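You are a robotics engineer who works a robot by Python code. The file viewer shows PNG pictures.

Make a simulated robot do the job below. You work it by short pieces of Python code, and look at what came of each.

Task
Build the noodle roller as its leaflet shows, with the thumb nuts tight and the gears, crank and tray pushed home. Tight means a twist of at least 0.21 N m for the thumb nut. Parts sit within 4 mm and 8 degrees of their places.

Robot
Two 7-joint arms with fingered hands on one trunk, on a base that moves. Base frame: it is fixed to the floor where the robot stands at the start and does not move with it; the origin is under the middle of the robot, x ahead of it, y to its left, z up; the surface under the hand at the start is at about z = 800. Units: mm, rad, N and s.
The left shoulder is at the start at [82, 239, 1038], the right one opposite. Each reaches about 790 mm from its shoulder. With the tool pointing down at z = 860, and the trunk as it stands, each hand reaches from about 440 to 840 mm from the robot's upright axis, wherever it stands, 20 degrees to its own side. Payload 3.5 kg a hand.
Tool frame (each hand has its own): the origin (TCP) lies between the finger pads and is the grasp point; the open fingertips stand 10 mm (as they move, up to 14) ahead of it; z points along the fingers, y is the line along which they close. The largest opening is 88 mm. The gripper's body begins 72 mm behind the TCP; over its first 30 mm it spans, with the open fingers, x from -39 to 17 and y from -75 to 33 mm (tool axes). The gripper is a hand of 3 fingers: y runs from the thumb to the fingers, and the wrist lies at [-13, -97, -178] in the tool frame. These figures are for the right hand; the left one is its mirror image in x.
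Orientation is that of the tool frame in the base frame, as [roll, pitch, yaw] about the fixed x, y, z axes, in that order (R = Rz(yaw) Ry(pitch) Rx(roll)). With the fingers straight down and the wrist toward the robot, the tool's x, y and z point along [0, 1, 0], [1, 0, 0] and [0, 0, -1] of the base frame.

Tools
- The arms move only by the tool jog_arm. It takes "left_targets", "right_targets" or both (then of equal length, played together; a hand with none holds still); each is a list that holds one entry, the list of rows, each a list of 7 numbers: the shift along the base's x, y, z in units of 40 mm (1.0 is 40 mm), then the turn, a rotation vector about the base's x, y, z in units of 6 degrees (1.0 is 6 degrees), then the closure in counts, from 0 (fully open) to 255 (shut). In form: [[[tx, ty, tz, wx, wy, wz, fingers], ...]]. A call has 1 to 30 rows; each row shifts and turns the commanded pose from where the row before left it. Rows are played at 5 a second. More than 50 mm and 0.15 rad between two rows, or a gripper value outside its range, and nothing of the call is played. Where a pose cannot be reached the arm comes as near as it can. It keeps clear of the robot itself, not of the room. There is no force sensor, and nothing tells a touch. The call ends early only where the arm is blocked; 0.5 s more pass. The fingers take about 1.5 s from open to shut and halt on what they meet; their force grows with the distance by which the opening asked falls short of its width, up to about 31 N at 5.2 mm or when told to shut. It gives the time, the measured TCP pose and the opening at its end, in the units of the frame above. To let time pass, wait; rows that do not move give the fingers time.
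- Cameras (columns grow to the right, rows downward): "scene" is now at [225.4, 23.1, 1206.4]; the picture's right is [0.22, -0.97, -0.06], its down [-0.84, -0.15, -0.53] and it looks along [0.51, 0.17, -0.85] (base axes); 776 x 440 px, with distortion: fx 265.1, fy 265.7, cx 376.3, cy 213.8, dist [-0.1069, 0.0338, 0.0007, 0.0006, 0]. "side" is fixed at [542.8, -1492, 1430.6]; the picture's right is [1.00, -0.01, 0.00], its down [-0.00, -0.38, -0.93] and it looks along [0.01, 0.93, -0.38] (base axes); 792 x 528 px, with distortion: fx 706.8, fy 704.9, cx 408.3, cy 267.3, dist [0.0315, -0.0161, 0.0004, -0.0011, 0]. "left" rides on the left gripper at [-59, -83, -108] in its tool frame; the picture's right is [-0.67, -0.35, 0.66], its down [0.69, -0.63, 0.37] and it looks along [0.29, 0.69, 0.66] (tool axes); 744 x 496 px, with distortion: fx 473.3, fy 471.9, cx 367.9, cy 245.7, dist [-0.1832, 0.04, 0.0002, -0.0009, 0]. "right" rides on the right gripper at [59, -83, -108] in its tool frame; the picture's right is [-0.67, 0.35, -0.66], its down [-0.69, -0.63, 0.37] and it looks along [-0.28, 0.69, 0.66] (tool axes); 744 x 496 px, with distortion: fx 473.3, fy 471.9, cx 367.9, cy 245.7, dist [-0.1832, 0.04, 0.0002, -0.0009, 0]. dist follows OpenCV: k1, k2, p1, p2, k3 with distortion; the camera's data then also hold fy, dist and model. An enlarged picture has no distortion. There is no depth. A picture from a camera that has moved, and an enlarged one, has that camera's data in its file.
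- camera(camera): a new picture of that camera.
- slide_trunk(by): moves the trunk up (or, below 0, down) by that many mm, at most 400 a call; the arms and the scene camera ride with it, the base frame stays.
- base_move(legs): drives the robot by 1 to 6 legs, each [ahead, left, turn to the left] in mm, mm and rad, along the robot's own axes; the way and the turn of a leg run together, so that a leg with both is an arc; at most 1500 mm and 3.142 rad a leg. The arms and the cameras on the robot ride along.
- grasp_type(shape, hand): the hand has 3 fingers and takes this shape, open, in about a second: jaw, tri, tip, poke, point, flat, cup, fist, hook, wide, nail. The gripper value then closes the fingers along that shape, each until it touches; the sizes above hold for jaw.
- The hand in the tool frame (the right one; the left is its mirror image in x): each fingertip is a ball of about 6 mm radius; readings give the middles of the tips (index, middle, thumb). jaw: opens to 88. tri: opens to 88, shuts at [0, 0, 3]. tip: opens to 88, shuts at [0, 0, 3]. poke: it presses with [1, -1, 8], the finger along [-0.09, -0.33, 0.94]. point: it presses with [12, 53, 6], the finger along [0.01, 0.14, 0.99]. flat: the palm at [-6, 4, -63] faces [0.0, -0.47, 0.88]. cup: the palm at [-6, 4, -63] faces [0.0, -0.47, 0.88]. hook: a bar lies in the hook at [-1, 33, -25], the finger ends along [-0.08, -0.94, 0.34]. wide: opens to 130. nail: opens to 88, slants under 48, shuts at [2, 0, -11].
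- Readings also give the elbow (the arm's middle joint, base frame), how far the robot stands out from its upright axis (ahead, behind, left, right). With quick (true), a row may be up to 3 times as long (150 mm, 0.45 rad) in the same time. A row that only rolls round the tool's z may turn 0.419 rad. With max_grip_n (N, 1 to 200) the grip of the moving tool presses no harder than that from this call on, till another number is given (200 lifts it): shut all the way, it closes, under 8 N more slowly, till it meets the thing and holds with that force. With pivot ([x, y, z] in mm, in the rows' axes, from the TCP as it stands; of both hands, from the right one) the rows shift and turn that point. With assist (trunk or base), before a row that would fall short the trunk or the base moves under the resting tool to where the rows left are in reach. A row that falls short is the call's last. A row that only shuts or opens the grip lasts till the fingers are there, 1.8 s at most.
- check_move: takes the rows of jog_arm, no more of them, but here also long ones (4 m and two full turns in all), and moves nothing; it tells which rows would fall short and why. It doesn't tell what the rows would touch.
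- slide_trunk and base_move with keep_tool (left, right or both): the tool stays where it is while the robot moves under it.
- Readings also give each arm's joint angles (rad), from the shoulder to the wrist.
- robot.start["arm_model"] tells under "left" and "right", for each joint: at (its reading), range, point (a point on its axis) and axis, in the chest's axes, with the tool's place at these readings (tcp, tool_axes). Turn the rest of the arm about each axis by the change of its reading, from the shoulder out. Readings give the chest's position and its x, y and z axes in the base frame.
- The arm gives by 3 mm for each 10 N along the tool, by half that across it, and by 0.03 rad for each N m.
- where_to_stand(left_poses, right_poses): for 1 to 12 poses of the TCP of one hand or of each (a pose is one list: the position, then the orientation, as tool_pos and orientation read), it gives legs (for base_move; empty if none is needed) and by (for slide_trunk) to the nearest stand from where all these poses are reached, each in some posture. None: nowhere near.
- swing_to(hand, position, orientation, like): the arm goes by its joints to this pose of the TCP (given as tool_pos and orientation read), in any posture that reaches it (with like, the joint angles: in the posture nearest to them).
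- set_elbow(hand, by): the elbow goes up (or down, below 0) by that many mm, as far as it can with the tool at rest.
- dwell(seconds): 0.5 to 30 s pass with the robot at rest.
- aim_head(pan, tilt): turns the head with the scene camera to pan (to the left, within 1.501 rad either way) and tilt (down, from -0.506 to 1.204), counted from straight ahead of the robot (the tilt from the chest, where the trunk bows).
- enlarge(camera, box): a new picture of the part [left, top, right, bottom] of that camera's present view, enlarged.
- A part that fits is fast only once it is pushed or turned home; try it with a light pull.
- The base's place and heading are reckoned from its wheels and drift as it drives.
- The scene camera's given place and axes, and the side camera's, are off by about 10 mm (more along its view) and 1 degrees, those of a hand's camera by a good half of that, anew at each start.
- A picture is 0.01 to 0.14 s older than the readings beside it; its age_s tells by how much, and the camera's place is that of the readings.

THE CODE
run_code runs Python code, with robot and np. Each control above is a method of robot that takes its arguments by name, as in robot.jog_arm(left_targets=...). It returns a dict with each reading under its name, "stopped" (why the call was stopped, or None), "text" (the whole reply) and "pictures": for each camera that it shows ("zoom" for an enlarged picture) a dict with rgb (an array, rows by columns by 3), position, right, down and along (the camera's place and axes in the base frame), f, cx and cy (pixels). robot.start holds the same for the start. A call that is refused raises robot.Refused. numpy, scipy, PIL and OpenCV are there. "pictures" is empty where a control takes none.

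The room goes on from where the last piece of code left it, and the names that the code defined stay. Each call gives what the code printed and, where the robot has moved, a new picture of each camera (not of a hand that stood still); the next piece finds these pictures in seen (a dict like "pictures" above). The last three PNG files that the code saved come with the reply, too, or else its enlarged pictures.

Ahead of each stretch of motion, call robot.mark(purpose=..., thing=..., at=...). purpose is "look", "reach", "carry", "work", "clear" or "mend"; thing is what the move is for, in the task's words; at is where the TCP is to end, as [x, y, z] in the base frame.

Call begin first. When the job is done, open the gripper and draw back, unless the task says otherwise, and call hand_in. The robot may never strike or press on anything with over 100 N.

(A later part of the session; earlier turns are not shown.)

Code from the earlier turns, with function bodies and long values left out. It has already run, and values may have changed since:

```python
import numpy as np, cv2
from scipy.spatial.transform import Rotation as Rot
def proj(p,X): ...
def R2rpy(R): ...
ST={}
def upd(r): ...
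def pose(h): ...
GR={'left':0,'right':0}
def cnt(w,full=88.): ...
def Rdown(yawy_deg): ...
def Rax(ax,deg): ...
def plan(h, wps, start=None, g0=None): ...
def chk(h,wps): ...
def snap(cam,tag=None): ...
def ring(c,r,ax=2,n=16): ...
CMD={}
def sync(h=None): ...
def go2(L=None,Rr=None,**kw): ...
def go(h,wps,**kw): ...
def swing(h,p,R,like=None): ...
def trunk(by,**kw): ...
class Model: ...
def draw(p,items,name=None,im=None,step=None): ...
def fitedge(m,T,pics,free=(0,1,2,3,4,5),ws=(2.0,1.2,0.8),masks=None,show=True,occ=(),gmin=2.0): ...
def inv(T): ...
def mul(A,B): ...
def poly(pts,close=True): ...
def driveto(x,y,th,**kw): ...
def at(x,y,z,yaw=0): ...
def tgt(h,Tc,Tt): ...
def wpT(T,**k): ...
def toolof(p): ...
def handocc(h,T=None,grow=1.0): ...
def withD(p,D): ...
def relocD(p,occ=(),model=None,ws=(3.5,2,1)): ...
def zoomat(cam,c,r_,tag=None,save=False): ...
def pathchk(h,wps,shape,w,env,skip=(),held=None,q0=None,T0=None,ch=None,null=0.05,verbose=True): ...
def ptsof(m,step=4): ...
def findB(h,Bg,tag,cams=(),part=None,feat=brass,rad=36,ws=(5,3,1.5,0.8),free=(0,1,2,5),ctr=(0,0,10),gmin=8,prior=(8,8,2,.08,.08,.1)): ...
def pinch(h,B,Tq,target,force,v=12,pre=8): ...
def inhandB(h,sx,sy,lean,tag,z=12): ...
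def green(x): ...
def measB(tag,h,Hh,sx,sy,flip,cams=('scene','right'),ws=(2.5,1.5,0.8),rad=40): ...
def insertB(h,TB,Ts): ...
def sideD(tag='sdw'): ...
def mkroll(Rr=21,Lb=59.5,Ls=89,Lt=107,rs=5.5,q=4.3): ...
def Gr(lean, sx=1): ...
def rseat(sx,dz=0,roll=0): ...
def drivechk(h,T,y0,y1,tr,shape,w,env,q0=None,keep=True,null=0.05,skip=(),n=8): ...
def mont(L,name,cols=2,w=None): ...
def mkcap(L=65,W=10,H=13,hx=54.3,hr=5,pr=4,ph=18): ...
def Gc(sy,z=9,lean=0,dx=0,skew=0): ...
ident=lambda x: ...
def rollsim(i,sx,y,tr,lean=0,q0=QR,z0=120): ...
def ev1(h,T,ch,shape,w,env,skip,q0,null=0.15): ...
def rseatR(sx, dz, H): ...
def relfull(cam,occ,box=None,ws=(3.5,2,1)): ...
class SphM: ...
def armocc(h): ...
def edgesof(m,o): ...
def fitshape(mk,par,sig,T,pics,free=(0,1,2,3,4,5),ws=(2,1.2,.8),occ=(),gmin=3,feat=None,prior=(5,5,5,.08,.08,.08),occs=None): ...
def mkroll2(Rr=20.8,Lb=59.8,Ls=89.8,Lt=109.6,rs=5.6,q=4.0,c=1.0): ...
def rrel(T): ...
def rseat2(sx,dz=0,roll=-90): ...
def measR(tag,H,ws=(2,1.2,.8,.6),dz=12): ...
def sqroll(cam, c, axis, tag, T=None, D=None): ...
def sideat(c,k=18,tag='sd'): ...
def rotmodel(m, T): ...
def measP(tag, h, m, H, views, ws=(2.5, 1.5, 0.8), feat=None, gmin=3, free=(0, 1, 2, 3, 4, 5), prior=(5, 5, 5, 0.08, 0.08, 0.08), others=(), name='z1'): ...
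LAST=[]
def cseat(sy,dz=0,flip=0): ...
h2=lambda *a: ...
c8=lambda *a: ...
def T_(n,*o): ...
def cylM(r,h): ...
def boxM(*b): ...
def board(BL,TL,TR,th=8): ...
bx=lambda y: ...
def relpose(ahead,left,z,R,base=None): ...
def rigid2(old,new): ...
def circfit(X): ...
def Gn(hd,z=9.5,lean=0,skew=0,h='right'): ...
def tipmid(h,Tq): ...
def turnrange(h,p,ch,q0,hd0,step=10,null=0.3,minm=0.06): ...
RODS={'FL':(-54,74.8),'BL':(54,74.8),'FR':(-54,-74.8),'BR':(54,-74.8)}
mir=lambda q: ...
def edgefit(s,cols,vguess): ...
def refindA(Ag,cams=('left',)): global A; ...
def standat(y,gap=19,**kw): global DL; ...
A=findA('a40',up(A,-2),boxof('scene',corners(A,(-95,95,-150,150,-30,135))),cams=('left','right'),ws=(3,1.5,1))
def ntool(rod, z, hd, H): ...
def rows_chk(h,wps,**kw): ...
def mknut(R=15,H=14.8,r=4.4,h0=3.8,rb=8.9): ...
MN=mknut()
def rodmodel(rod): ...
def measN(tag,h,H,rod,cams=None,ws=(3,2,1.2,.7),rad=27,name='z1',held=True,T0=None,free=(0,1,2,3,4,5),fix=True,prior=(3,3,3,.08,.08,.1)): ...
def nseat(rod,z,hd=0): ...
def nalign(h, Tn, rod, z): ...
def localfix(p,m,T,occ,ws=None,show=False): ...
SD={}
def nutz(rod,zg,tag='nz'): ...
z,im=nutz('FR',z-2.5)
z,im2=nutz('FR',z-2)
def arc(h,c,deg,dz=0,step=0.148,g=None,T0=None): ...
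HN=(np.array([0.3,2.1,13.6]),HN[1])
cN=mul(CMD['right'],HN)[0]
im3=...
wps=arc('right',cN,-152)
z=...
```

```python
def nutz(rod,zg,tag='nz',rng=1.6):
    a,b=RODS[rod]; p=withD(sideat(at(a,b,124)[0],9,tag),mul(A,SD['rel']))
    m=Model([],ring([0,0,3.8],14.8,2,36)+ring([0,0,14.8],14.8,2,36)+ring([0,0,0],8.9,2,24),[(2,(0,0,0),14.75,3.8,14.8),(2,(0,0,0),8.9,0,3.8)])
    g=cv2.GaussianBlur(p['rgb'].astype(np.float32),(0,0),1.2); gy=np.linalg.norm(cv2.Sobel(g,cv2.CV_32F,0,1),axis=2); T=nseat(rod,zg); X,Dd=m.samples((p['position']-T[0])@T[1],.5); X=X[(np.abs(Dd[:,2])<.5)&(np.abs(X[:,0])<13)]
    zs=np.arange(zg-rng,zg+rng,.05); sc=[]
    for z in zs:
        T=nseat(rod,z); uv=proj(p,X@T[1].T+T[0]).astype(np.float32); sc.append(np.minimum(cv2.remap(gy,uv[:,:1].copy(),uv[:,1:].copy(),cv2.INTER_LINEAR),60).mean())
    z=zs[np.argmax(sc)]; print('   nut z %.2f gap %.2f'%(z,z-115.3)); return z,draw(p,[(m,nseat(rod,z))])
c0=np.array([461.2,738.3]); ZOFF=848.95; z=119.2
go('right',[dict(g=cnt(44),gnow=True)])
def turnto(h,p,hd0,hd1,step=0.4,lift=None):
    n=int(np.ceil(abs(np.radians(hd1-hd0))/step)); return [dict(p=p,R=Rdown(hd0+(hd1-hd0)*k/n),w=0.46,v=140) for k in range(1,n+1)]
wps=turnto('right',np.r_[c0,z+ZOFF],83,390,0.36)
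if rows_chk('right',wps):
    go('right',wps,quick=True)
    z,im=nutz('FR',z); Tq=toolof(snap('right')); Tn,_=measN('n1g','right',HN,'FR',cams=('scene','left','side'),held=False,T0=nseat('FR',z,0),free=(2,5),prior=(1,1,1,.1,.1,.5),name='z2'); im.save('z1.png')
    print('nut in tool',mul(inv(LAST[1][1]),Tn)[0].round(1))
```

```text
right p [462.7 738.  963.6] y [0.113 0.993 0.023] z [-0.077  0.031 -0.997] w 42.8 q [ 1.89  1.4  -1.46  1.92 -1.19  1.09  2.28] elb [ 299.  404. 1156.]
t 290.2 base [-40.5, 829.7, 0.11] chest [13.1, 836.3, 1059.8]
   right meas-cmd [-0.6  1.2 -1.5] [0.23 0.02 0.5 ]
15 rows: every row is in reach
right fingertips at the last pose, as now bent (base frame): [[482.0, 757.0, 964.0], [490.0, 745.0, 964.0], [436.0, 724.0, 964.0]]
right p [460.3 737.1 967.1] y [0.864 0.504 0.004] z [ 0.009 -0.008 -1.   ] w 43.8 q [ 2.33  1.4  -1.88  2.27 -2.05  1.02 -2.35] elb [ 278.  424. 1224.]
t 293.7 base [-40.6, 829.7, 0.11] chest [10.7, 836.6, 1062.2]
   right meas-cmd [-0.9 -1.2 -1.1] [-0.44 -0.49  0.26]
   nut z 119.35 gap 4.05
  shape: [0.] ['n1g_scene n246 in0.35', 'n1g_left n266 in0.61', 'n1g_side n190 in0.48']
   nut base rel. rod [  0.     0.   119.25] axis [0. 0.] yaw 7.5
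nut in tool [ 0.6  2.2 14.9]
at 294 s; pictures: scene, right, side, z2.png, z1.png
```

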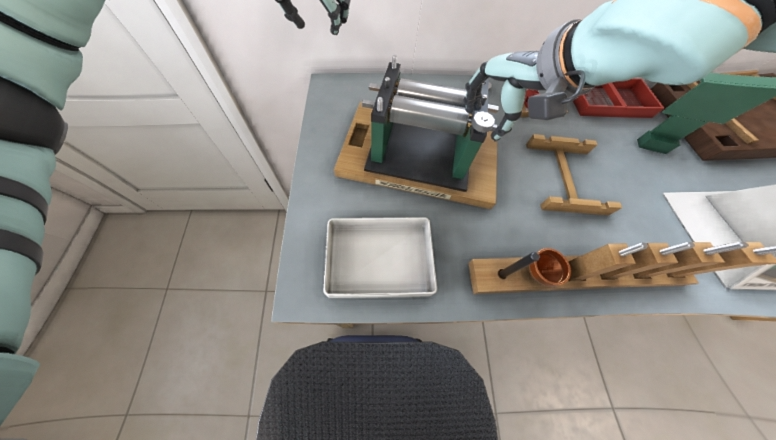

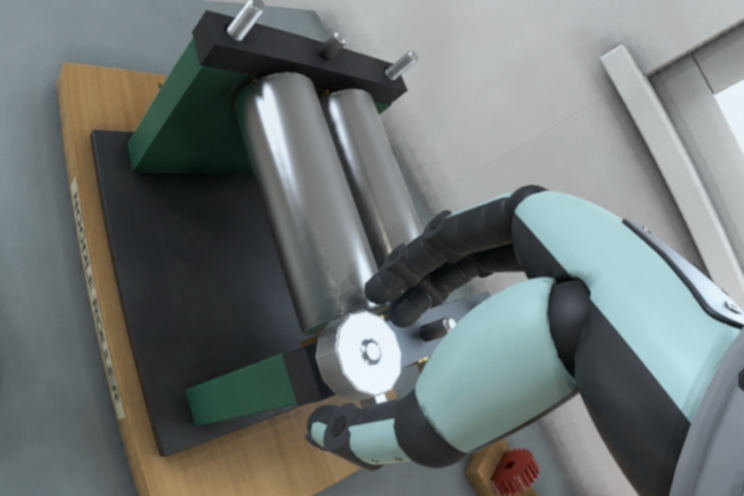

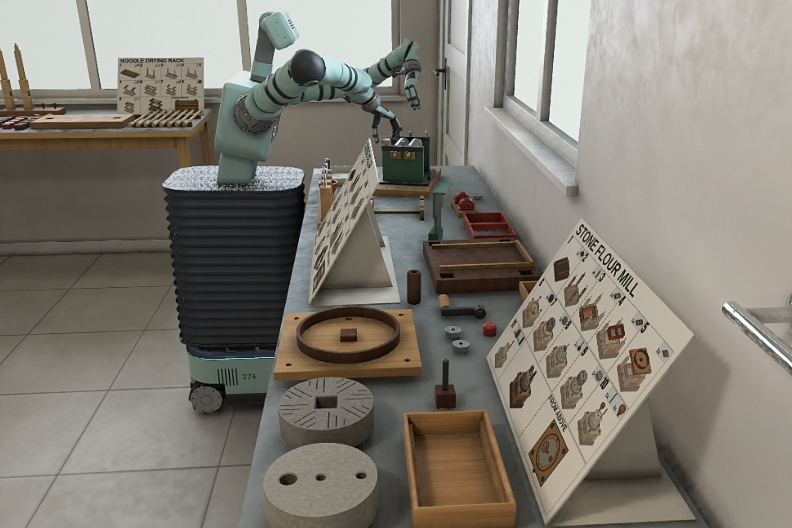

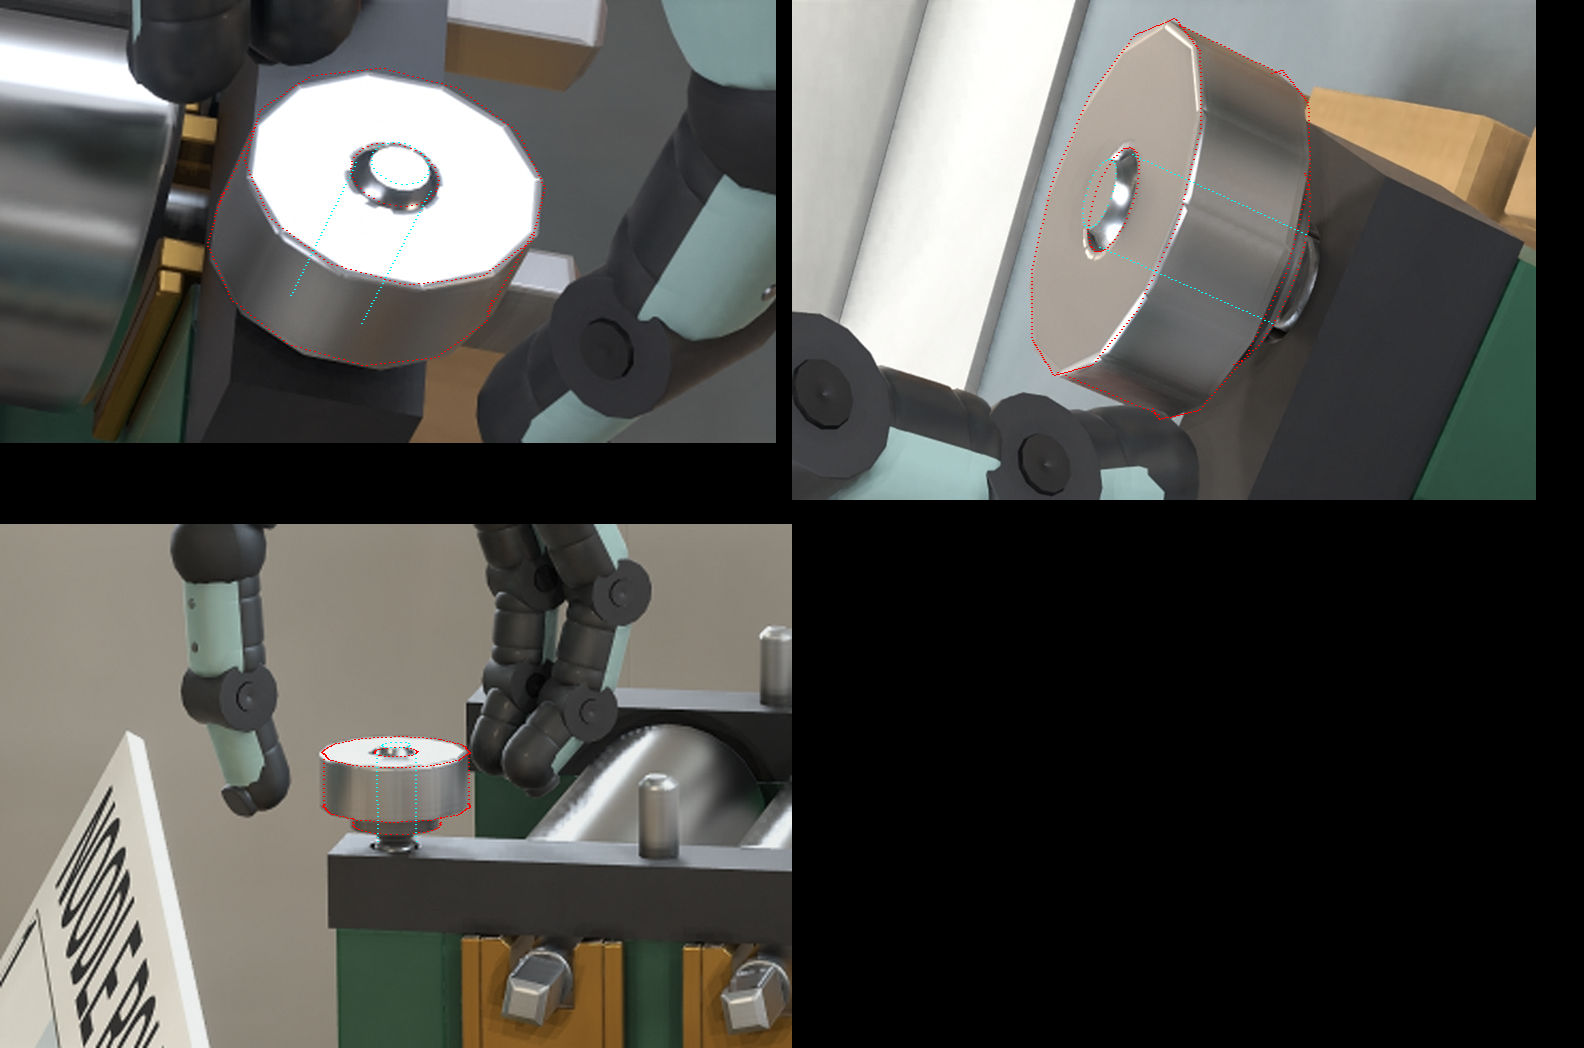

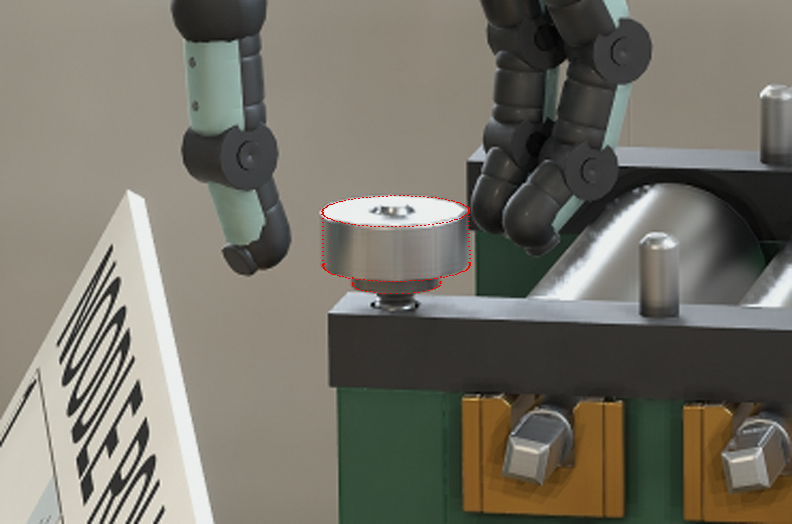

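```python
def stroke(h,c,z,hd0,hd1,force=16,step=0.27,pitch=1.25,zoff=None):
    zoff=ZOFF if zoff is None else zoff; n=int(np.ceil(abs(np.radians(hd1-hd0))/step))
    wps=[dict(g=255,gnow=True)]+[dict(p=np.r_[c,z+zoff-pitch*abs(hd1-hd0)/360*k/n],R=Rdown(hd0+(hd1-hd0)*k/n),w=0.46,v=140) for k in range(1,n+1)]
    return go(h,wps,quick=True,max_grip_n=force,quiet=True)
def rewind(h,c,z,hd1,hd0,zoff=None,w=44):
    zoff=ZOFF if zoff is None else zoff
    return go(h,[dict(g=cnt(w),gnow=True)]+turnto(h,np.r_[c,z+zoff],hd1,hd0,0.38),quick=True,quiet=True)
def err(h):
    p,R=pose(h); print('   t %.1f'%ST['time_s'],'meas-cmd',(p-CMD[h][0]).round(1),np.degrees(Rot.from_matrix(R@CMD[h][1].T).as_rotvec()).round(2),'tips',ST[h+'_fingertips'],'q',np.round(ST[h+'_joint angles'],2))
ims=[]; z=119.3
for k in range(2):
    r=stroke('right',c0,z,390,80); err('right')
    if r.get('stopped'): break
    r=rewind('right',c0,z-1.07,80,390); err('right')
    if r.get('stopped'): break
    z,im=nutz('FR',z-1.07); ims.append(im)
mont(ims,'z1')
```

```text
t 299.6 meas-cmd [-0.5  0.  -2.7] [ 0.18 -0.15  0.23] tips [[5.8, 16.3, 3.3], [-9.6, 16.3, 4.1], [-1.0, -19.2, 1.7]] q [ 1.9   1.43 -1.44  2.01 -1.32  1.03  2.45]
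   t 304.4 meas-cmd [ 0.9  1.  -2. ] [-0.22 -0.3   0.72] tips [[5.0, 28.0, 3.3], [-10.5, 27.9, 4.2], [-1.0, -29.1, 2.3]] q [ 2.32  1.4  -1.86  2.27 -2.05  1.02 -2.36]
   nut z 118.33 gap 3.03
   t 310.3 meas-cmd [-0.9  0.3 -3. ] [ 0.35 -0.18  0.11] tips [[5.0, 14.3, 3.1], [-9.6, 13.8, 3.1], [-1.9, -18.8, 2.1]] q [ 1.84  1.42 -1.38  2.   -1.36  1.05  2.47]
   t 315.0 meas-cmd [-0.8  0.4 -4.4] [-0.31 -0.49  0.78] tips [[4.4, 28.4, 4.3], [-10.7, 27.9, 4.1], [-0.1, -28.9, 2.8]] q [ 2.31  1.4  -1.86  2.28 -2.07  1.02 -2.35]
   nut z 117.21 gap 1.91
at 315 s; pictures: scene, right, side, z1.png
```

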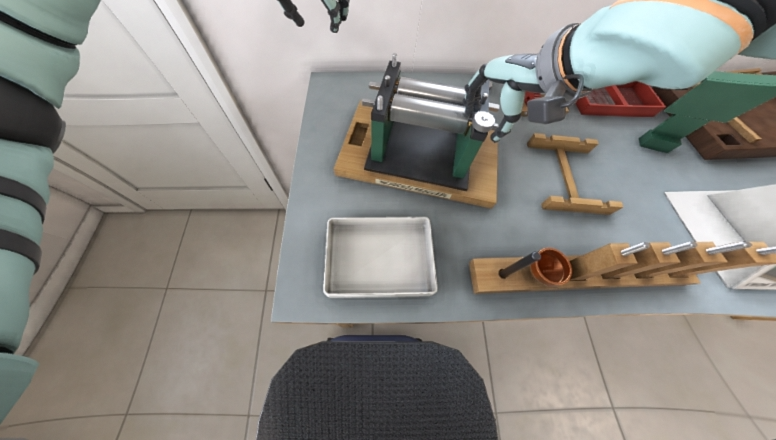

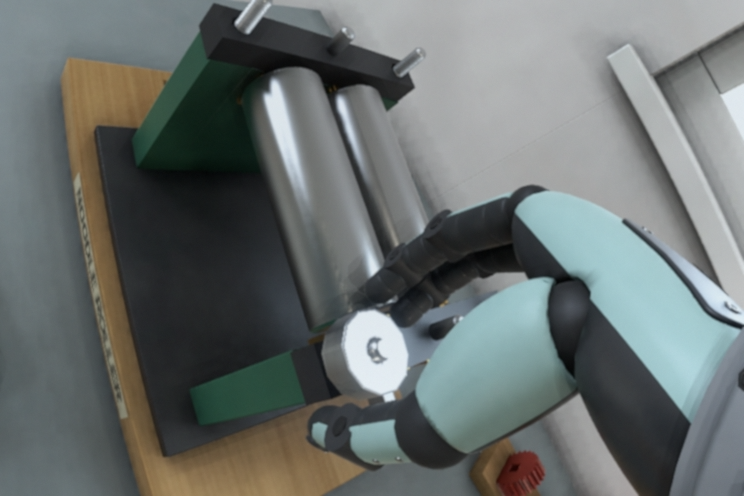

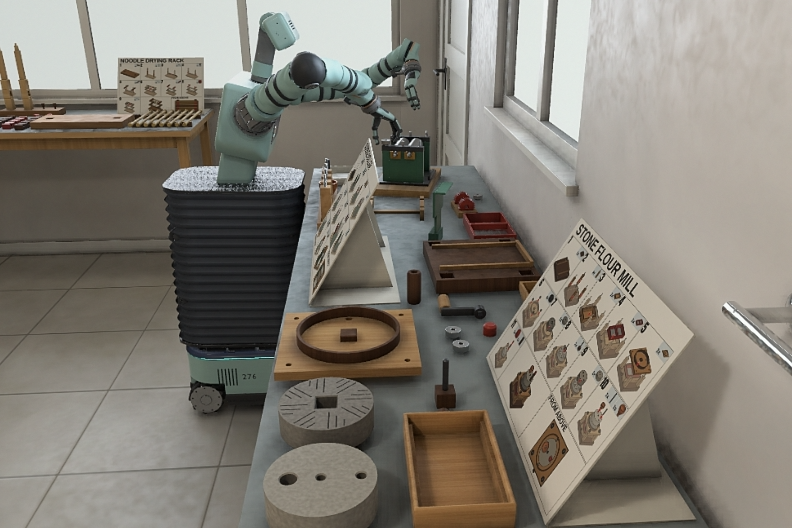

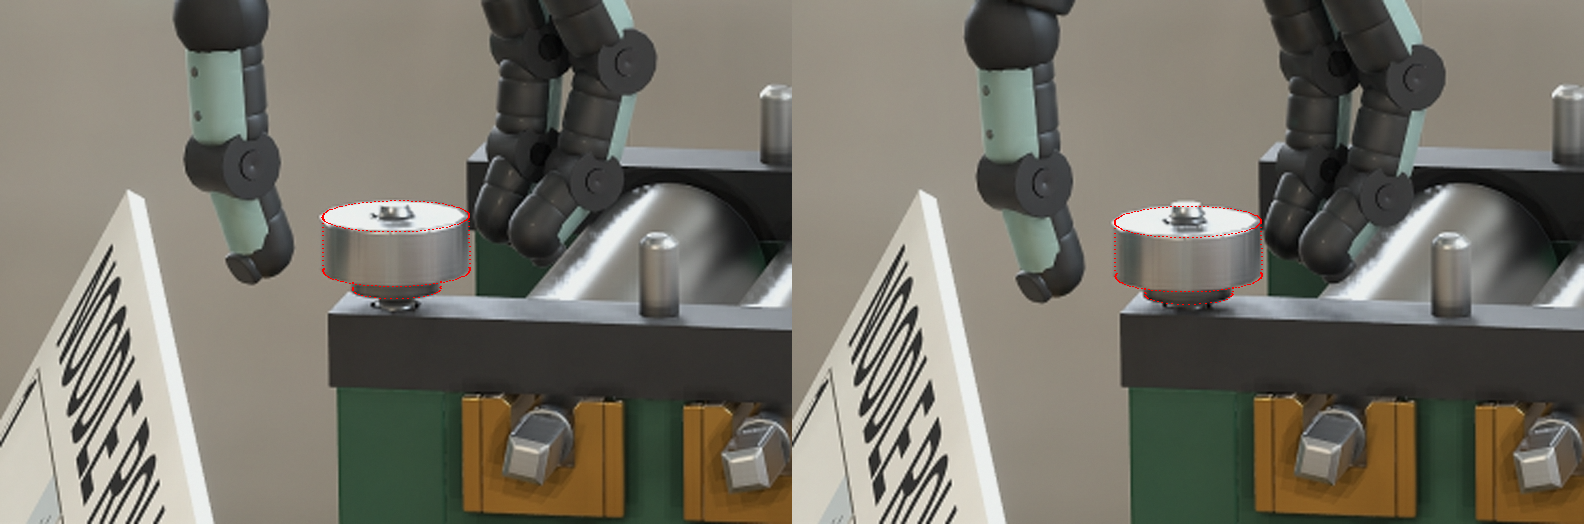

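```python
def nutintool(h,rod,z,tag='nt',yaw=None):
    # own camera: fix on the assembly, give the rod's place in the tool frame and the nut's yaw in the A frame
    fo=snap(h,tag); Tq=toolof(fo); ho=handocc(h,Tq); Tn=nseat(rod,z); Do=relocD(fo,[(MN,Tn),ho],ws=(7,4,2,1,.7)); Tt=mul(Do,Tq); p=withD(zoomat(h,mul(inv(Do),Tn)[0]+[0,0,10],24,tag+'z'),Do)
    g=cv2.GaussianBlur(p['rgb'].astype(np.float32),(0,0),1.5); gm=np.hypot(np.linalg.norm(cv2.Sobel(g,cv2.CV_32F,0,1),axis=2),np.linalg.norm(cv2.Sobel(g,cv2.CV_32F,1,0),axis=2)); best=[]
    top=Model([],poly([(15*np.cos(t),15*np.sin(t),14.8) for t in np.arange(12)*np.pi/6]))
    for y0 in(0,7.5,15,22.5):
        T=fitedge(top,nseat(rod,z,y0),[p],free=(0,1,5),ws=(1.5,.8,.5),occ=[(ho[0],Tt)],show=False,prior=(1,1,1,.1,.1,.3),gmin=3); X,_=top.samples(np.array([0,0,100.]),.5); uv=proj(p,X@T[1].T+T[0]).astype(np.float32)
        best.append((np.minimum(cv2.remap(gm,uv[:,:1].copy(),uv[:,1:].copy(),cv2.INTER_LINEAR),60).mean(),y0,T))
    T=max(best,key=lambda b:b[0])[2]; yawA=np.degrees(R2rpy(mul(inv(A),T)[1])[2]); hd=np.degrees(np.arctan2(*(A[1].T@Tt[1][:,1])[1::-1]))
    print('   rod in tool',mul(inv(Tt),Tn)[0].round(1),'nut',mul(inv(Tt),T)[0].round(1),'nut yaw %.1f'%(yawA%30),'hand hd(A) %.2f'%hd,'nut-hand %.1f'%((yawA-hd)%30))
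    return Tt,T,draw(p,[(top,T)])
Tt,T,im=nutintool('right','FR',z)
ZOFF+=2.7
go('right',[dict(d=[0,0,2.7])],quiet=True)
r=stroke('right',c0,z,390,80); err('right'); Tt,T,im1=nutintool('right','FR',z-1.07)
r=rewind('right',c0,z-1.07,80,390); err('right'); z,im2=nutz('FR',z-1.07); Tt,T,im3=nutintool('right','FR',z); mont([im,im1,im2,im3],'z1')
```

```text
rod in tool [ 0.2  1.6 11.5] nut [ 0.5  1.3 11.5] nut yaw 12.9 hand hd(A) 37.83 nut-hand 5.1
   t 321.0 meas-cmd [-0.7 -0.3 -4.6] [0.17 0.09 0.34] tips [[6.2, 15.1, 3.5], [-8.7, 15.3, 2.7], [-0.2, -18.5, 2.2]] q [ 1.83  1.42 -1.35  2.   -1.36  1.08  2.46]
   rod in tool [ 0.4  0.6 15.1] nut [ 0.   0.6 15.1] nut yaw 15.0 hand hd(A) 87.35 nut-hand 17.6
   t 325.7 meas-cmd [-0.2  0.  -4.8] [-0.39 -0.13  1.07] tips [[5.4, 27.8, 4.2], [-9.1, 27.8, 2.7], [0.3, -28.2, 2.8]] q [ 2.31  1.4  -1.86  2.27 -2.05  1.02 -2.37]
   nut z 115.94 gap 0.64
   rod in tool [ 0.6  0.6 14.2] nut [ 0.6  0.1 14.2] nut yaw 8.1 hand hd(A) 38.09 nut-hand 0.0
at 326 s; pictures: scene, side, z1.png
```

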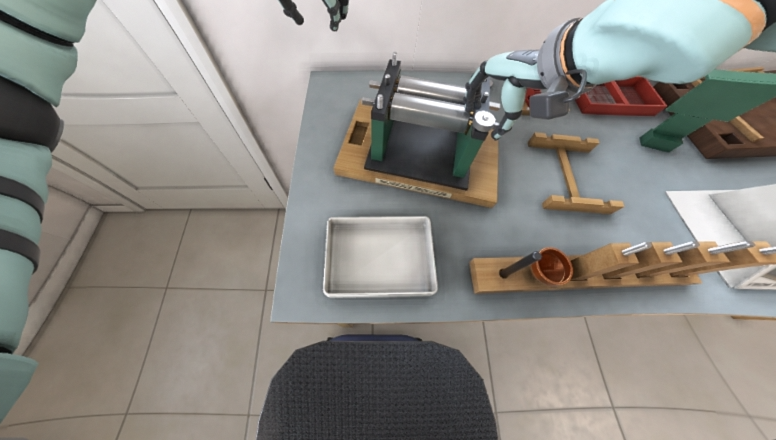

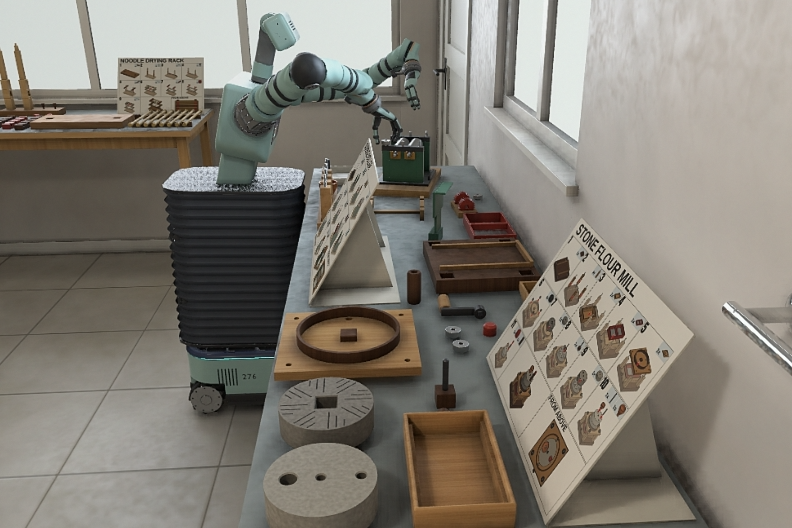

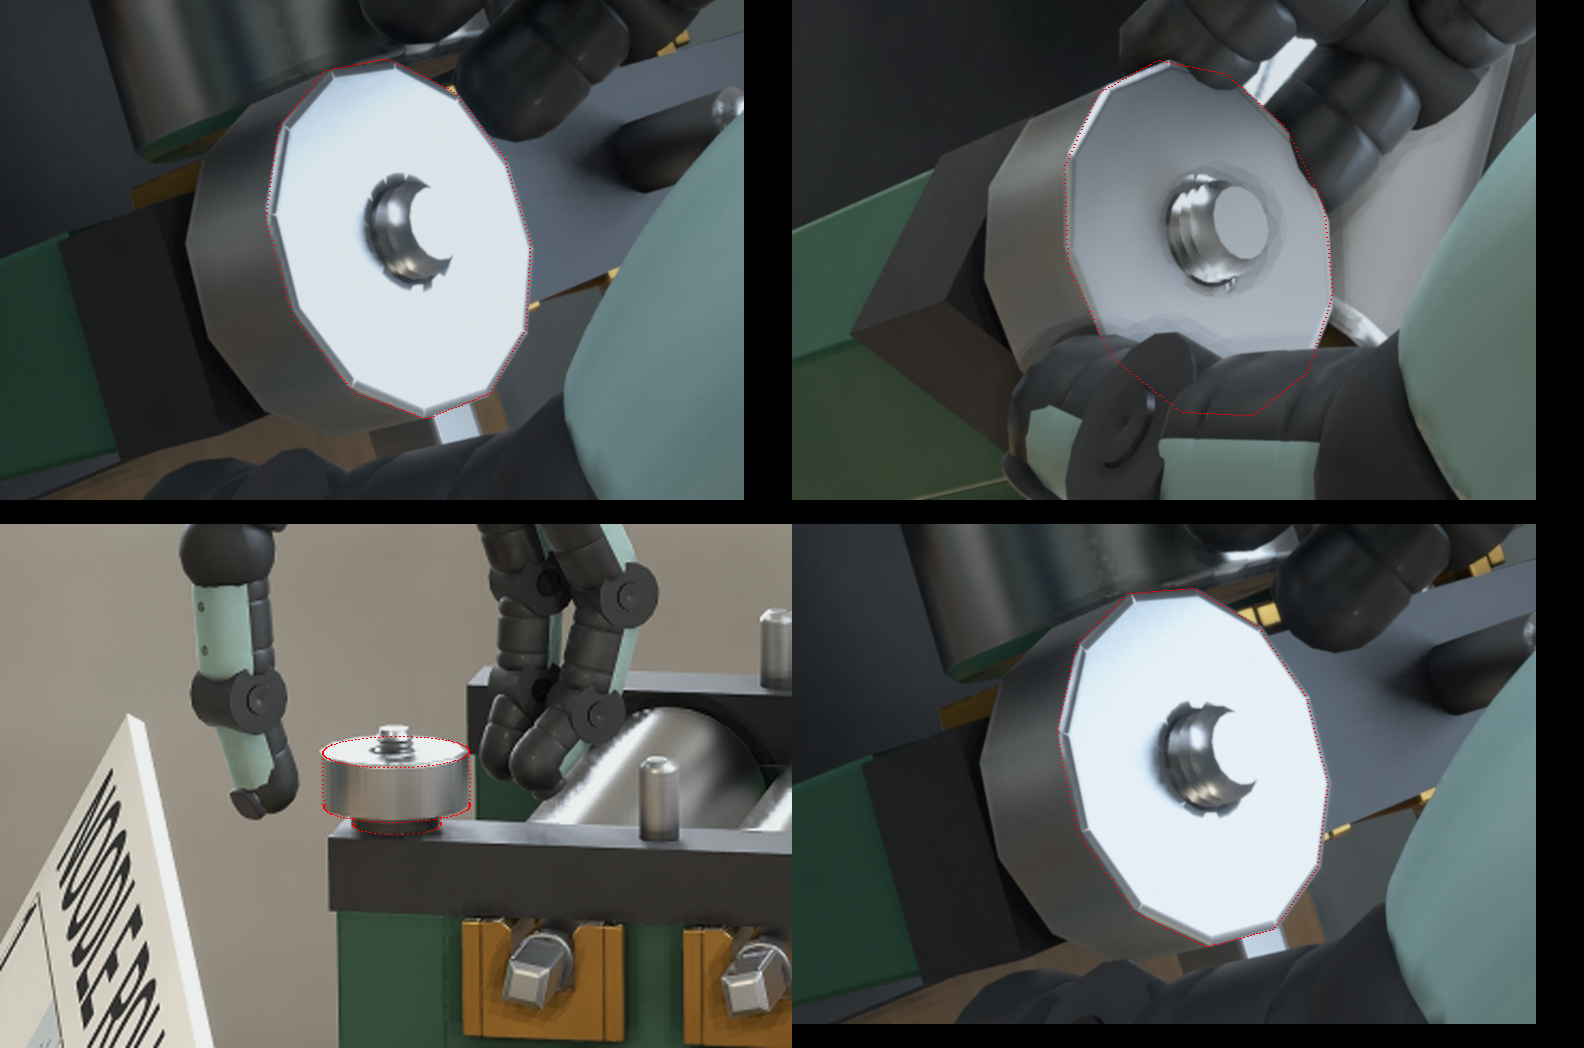

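```python
import inspect
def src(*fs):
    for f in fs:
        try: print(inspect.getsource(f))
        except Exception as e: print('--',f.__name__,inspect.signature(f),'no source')
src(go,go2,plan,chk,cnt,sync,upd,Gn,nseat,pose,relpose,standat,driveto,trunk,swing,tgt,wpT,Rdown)
```

```text
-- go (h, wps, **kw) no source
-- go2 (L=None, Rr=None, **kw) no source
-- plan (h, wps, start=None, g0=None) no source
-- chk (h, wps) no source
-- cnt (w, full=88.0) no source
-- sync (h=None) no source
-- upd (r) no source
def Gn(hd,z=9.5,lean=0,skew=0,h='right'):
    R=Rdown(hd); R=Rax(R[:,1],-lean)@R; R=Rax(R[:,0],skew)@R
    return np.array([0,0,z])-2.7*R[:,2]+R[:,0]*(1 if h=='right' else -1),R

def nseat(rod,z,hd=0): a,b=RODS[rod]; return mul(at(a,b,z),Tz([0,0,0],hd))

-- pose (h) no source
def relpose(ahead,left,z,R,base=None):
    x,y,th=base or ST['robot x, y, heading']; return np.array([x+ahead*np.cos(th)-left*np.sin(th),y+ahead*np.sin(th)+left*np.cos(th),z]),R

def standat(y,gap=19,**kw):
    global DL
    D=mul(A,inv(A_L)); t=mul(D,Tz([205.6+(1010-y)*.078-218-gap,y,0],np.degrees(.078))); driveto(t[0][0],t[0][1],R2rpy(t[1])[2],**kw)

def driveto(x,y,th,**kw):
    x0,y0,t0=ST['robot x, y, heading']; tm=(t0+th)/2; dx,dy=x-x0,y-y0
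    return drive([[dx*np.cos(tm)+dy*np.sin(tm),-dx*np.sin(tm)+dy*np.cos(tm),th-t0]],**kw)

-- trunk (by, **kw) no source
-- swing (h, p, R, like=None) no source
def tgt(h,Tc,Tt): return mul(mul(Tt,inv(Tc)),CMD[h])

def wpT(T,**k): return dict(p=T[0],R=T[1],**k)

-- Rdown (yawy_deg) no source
at 326 s; pictures: none, as the robot has not moved
```

```python
print(CMD['right'][0].round(1), pose('right')[0].round(1), c0, ZOFF, GR)
err('right')
z,im1=nutz('FR',115.9)
Tt,T,im2=nutintool('right','FR',z)
mont([im1,im2],'z1')
print(ST.keys())
```

```text
it has an f, cx and cy of its own', '2.84 times; it has an f, cx and cy of its own', '1.65 times; it has an f, cx and cy of its own', '9.09 times; it has an f, cx and cy of its own', '14.53 times; it has an f, cx and cy of its own', '3.28 times; it has an f, cx and cy of its own', '3.13 times; it has an f, cx and cy of its own', '2.36 times; it has an f, cx and cy of its own', '2.53 times; it has an f, cx and cy of its own', '2.12 times; it has an f, cx and cy of its own', '4.38 times; it has an f, cx and cy of its own', '3.07 times; it has an f, cx and cy of its own', '2.10 times; it has an f, cx and cy of its own', '0.99 times; it has an f, cx and cy of its own', '1.79 times; it has an f, cx and cy of its own', '1.87 times; it has an f, cx and cy of its own', '1.69 times; it has an f, cx and cy of its own', '11.62 times; it has an f, cx and cy of its own', '6.57 times; it has an f, cx and cy of its own', '3.77 times; it has an f, cx and cy of its own', '2.68 times; it has an f, cx and cy of its own', '10.17 times; it has an f, cx and cy of its own', '5.76 times; it has an f, cx and cy of its own', '10.67 times; it has an f, cx and cy of its own', '6.06 times; it has an f, cx and cy of its own', '2.85 times; it has an f, cx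 and cy of its own', '2.09 times; it has an f, cx and cy of its own', '2.71 times; it has an f, cx and cy of its own', '9.67 times; it has an f, cx and cy of its own', '1.49 times; it has an f, cx and cy of its own', '4.61 times; it has an f, cx and cy of its own', '2.74 times; it has an f, cx and cy of its own', '10.31 times; it has an f, cx and cy of its own', '4.94 times; it has an f, cx and cy of its own', '2.52 times; it has an f, cx and cy of its own', '14.32 times; it has an f, cx and cy of its own', '2.54 times; it has an f, cx and cy of its own', '3.17 times; it has an f, cx and cy of its own', '10.69 times; it has an f, cx and cy of its own', '2.04 times; it has an f, cx and cy of its own', '6.38 times; it has an f, cx and cy of its own', '9.08 times; it has an f, cx and cy of its own', '5.40 times; it has an f, cx and cy of its own', '2.05 times; it has an f, cx and cy of its own', '9.36 times; it has an f, cx and cy of its own', '5.56 times; it has an f, cx and cy of its own', '3.66 times; it has an f, cx and cy of its own', '6.89 times; it has an f, cx and cy of its own', '9.50 times; it has an f, cx and cy of its own', '6.54 times; it has an f, cx and cy of its own', '8.37 times; it has an f, cx and cy of its own', '5.86 times; it has an f, cx and cy of its own', '8.22 times; it has an f, cx and cy of its own', '3.48 times; it has an f, cx and cy of its own', '6.25 times; it has an f, cx and cy of its own', '3.71 times; it has an f, cx and cy of its own', '5.09 times; it has an f, cx and cy of its own', '5.10 times; it has an f, cx and cy of its own', '5.20 times; it has an f, cx and cy of its own', '5.72 times; it has an f, cx and cy of its own', '4.09 times; it has an f, cx and cy of its own', '8.26 times; it has an f, cx and cy of its own', '1.75 times;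 it has an f, cx and cy of its own', '3.61 times; it has an f, cx and cy of its own', '2.64 times; it has an f, cx and cy of its own', '2.23 times; it has an f, cx and cy of its own', '3.05 times; it has an f, cx and cy of its own', '9.00 times; it has an f, cx and cy of its own', '3.16 times; it has an f, cx and cy of its own', '6.22 times; it has an f, cx and cy of its own', '3.04 times; it has an f, cx and cy of its own', '9.30 times; it has an f, cx and cy of its own', '3.15 times; it has an f, cx and cy of its own', '6.34 times; it has an f, cx and cy of its own', '8.47 times; it has an f, cx and cy of its own', '1.95 times; it has an f, cx and cy of its own', '1.28 times; it has an f, cx and cy of its own', '2.88 times; it has an f, cx and cy of its own', '1.17 times; it has an f, cx and cy of its own', '2.08 times; it has an f, cx and cy of its own', '2.14 times; it has an f, cx and cy of its own', '1.00 times; it has an f, cx and cy of its own', '4.84 times; it has an f, cx and cy of its own', '3.38 times; it has an f, cx and cy of its own', '4.53 times; it has an f, cx and cy of its own', '1.81 times; it has an f, cx and cy of its own', '3.83 times; it has an f, cx and cy of its own', '5.01 times; it has an f, cx and cy of its own', '8.11 times; it has an f, cx and cy of its own', '1.71 times; it has an f, cx and cy of its own', '3.93 times; it has an f, cx and cy of its own', '5.11 times; it has an f, cx and cy of its own', '2.07 times; it has an f, cx and cy of its own', '8.25 times; it has an f, cx and cy of its own', '1.59 times; it has an f, cx and cy of its own', '4.06 times; it has an f, cx and cy of its own', '5.30 times; it has an f, cx and cy of its own', '8.55 times; it has an f, cx and cy of its own', '5.49 times; it has an f, cx and cy of its own',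 '12.96 times; it has an f, cx and cy of its own', '15.66 times; it has an f, cx and cy of its own', '5.17 times; it has an f, cx and cy of its own', '7.16 times; it has an f, cx and cy of its own', '4.88 times; it has an f, cx and cy of its own', '2.06 times; it has an f, cx and cy of its own', '7.71 times; it has an f, cx and cy of its own', '3.85 times; it has an f, cx and cy of its own', '5.08 times; it has an f, cx and cy of its own', '8.05 times; it has an f, cx and cy of its own', '5.21 times; it has an f, cx and cy of its own', '2.47 times; it has an f, cx and cy of its own', '8.71 times; it has an f, cx and cy of its own', '15.07 times; it has an f, cx and cy of its own', '1.86 times; it has an f, cx and cy of its own', '5.65 times; it has an f, cx and cy of its own', '15.11 times; it has an f, cx and cy of its own', '2.46 times; it has an f, cx and cy of its own', '3.94 times; it has an f, cx and cy of its own', '3.56 times; it has an f, cx and cy of its own', '11.22 times; it has an f, cx and cy of its own', '9.29 times; it has an f, cx and cy of its own', '13.78 times; it has an f, cx and cy of its own', '13.19 times; it has an f, cx and cy of its own', '1.72 times; it has an f, cx and cy of its own', '7.82 times; it has an f, cx and cy of its own', '2.81 times; it has an f, cx and cy of its own', '11.18 times; it has an f, cx and cy of its own', '1.23 times; it has an f, cx and cy of its own', '7.83 times; it has an f, cx and cy of its own', '2.49 times; it has an f, cx and cy of its own', '11.23 times; it has an f, cx and cy of its own', '3.23 times; it has an f, cx and cy of its own', '1.76 times; it has an f, cx and cy of its own', '2.11 times; it has an f, cx and cy of its own', '1.74 times; it has an f, cx and cy of its own', '1.51 times; it has an f, cx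 and cy of its own', '5.35 times; it has an f, cx and cy of its own', '2.96 times; it has an f, cx and cy of its own', '1.53 times; it has an f, cx and cy of its own', '5.44 times; it has an f, cx and cy of its own', '3.03 times; it has an f, cx and cy of its own', '1.55 times; it has an f, cx and cy of its own', '5.79 times; it has an f, cx and cy of its own', '3.24 times; it has an f, cx and cy of its own', '3.72 times; it has an f, cx and cy of its own', '12.08 times; it has an f, cx and cy of its own', '7.66 times; it has an f, cx and cy of its own', '3.78 times; it has an f, cx and cy of its own', '12.73 times; it has an f, cx and cy of its own', '7.98 times; it has an f, cx and cy of its own', '12.97 times; it has an f, cx and cy of its own', '8.01 times; it has an f, cx and cy of its own', '13.07 times; it has an f, cx and cy of its own', '8.02 times; it has an f, cx and cy of its own', '13.10 times; it has an f, cx and cy of its own', '13.17 times; it has an f, cx and cy of its own', '8.07 times; it has an f, cx and cy of its own', '13.08 times; it has an f, cx and cy of its own', '13.43 times; it has an f, cx and cy of its own', '8.09 times; it has an f, cx and cy of its own', '3.96 times; it has an f, cx and cy of its own', '3.98 times; it has an f, cx and cy of its own', '3.97 times; it has an f, cx and cy of its own'])
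at 326 s; pictures: z1.png
```

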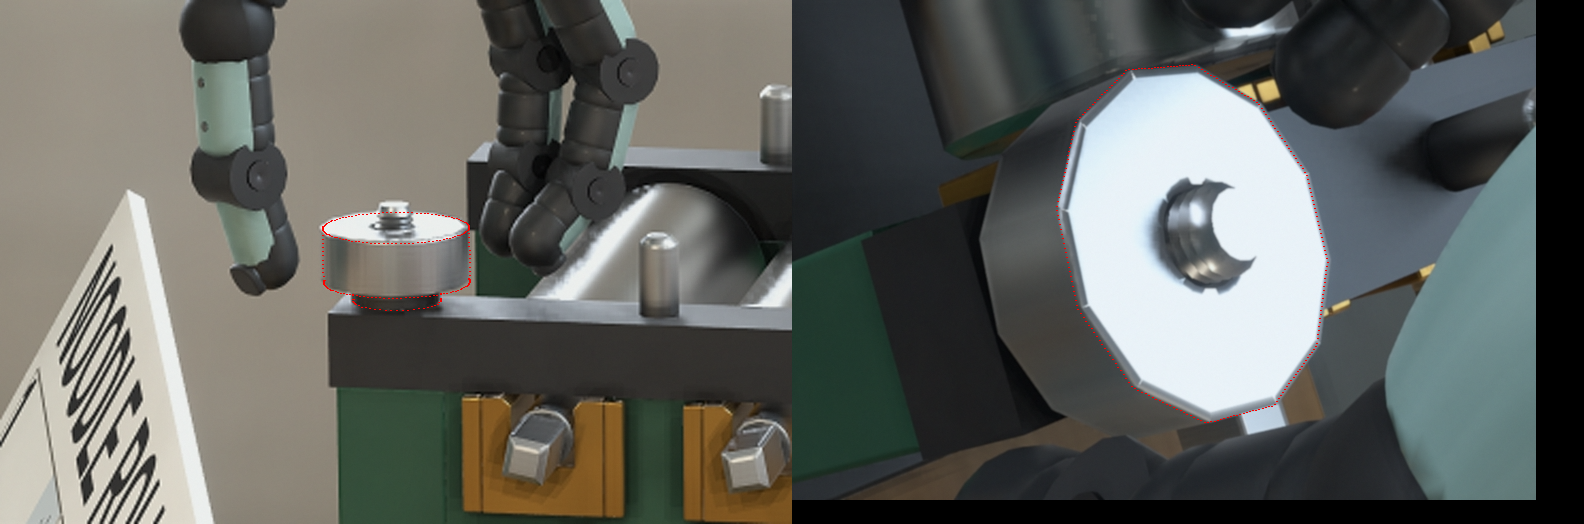

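```python
print(CMD['right'][0].round(1), pose('right')[0].round(1), c0, ZOFF)
err('right'); Tt,T,im=nutintool('right','FR',115.9)
robot.mark(purpose='work',thing='thumb nut',at=[float(c0[0]),float(c0[1]),962.0])
r=stroke('right',c0,115.94,390,260,force=22)
err('right'); Tt,T,im2=nutintool('right','FR',115.5)
mont([im,im2],'z1')
```

```text
[461.2 738.3 967.8] [461.  738.3 963. ] [461.2 738.3] 851.6500000000001
   t 325.7 meas-cmd [-0.2  0.  -4.8] [-0.39 -0.13  1.07] tips [[5.4, 27.8, 4.2], [-9.1, 27.8, 2.7], [0.3, -28.2, 2.8]] q [ 2.31  1.4  -1.86  2.27 -2.05  1.02 -2.37]
   rod in tool [ 0.6  0.7 14.3] nut [ 0.5  0.2 14.3] nut yaw 9.0 hand hd(A) 38.10 nut-hand 0.9
   t 328.8 meas-cmd [ 0.5 -1.2 -4.1] [-0.05  0.24  0.6 ] tips [[9.3, 13.9, 4.1], [-9.1, 15.9, 3.0], [-1.0, -18.2, 2.7]] q [ 2.38  0.78 -1.94  1.69 -1.9   2.28 -1.  ]
   rod in tool [ 0.2  0.9 13.3] nut [ 0.4  0.1 13.2] nut yaw 13.8 hand hd(A) -92.42 nut-hand 16.2
at 329 s; pictures: scene, right, side, z1.png
```

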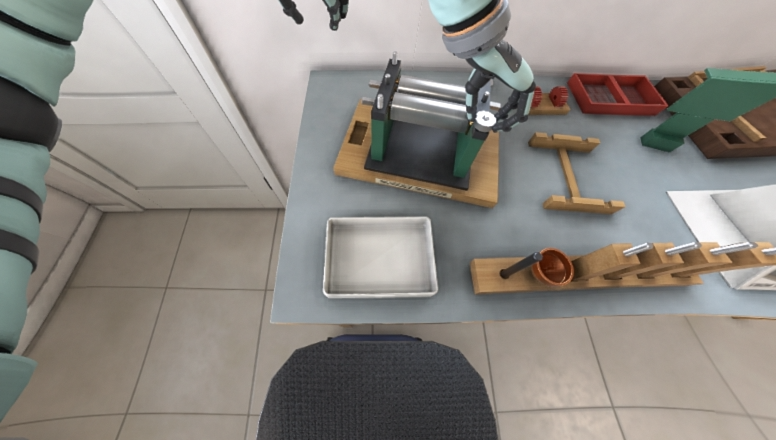

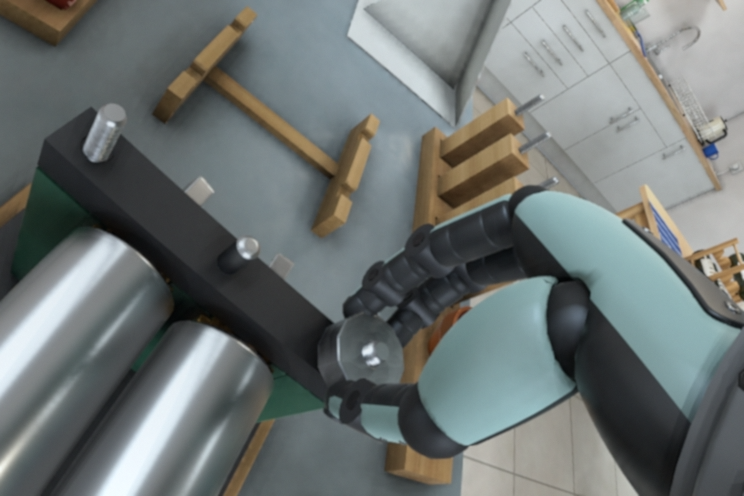

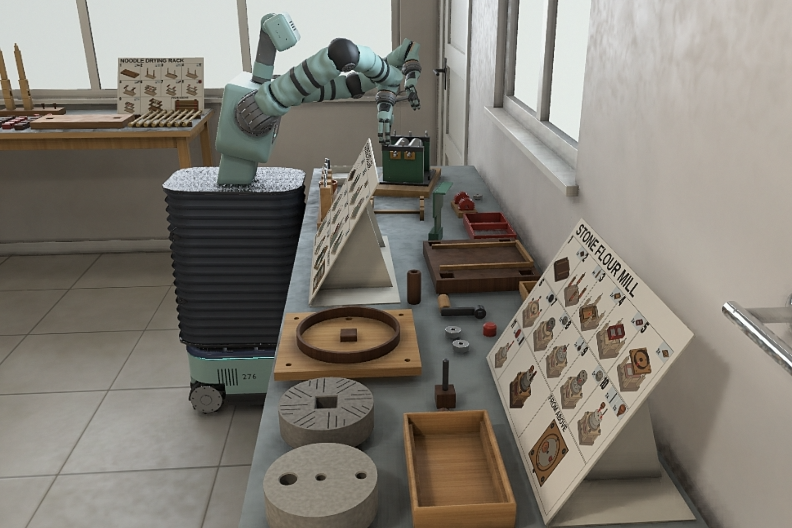

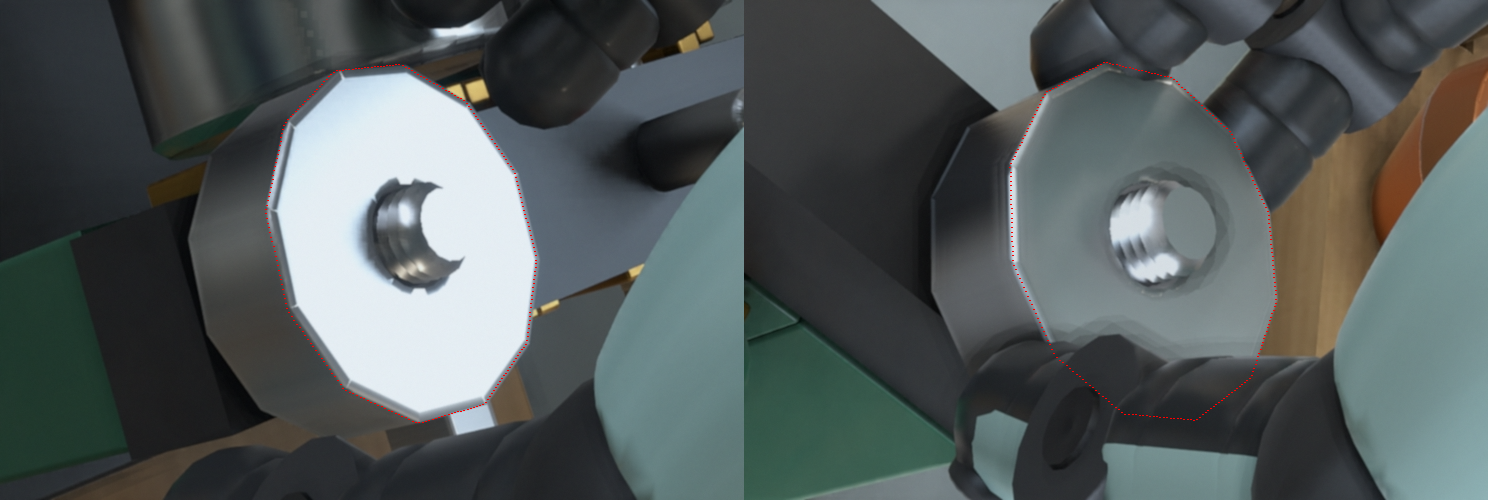

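```python
def more(h,c,z,hd0,hd1,force=22,step=0.27,zoff=None):
    zoff=ZOFF if zoff is None else zoff; n=int(np.ceil(abs(np.radians(hd1-hd0))/step))
    wps=[dict(p=np.r_[c,z+zoff],R=Rdown(hd0+(hd1-hd0)*k/n),w=0.46,v=140) for k in range(1,n+1)]
    return go(h,wps,quick=True,max_grip_n=force,quiet=True)
r=more('right',c0,115.4,260,215)
err('right'); Tt,T,im2=nutintool('right','FR',115.4)
z,im1=nutz('FR',115.4)
mont([im1,im2],'z1')
```

```text
t 329.9 meas-cmd [-0.5 -1.9 -4.8] [0.08 0.38 0.63] tips [[2.1, 15.0, 4.1], [-9.8, 14.0, 2.2], [3.6, -18.5, 2.1]] q [ 2.23  0.8  -1.87  1.44 -1.7   2.44 -0.51]
   rod in tool [-1.9  3.4 16.3] nut [-1.   1.6 16.3] nut yaw 17.1 hand hd(A) -137.35 nut-hand 4.4
   nut z 115.45 gap 0.15
at 330 s; pictures: scene, right, side, z1.png
```

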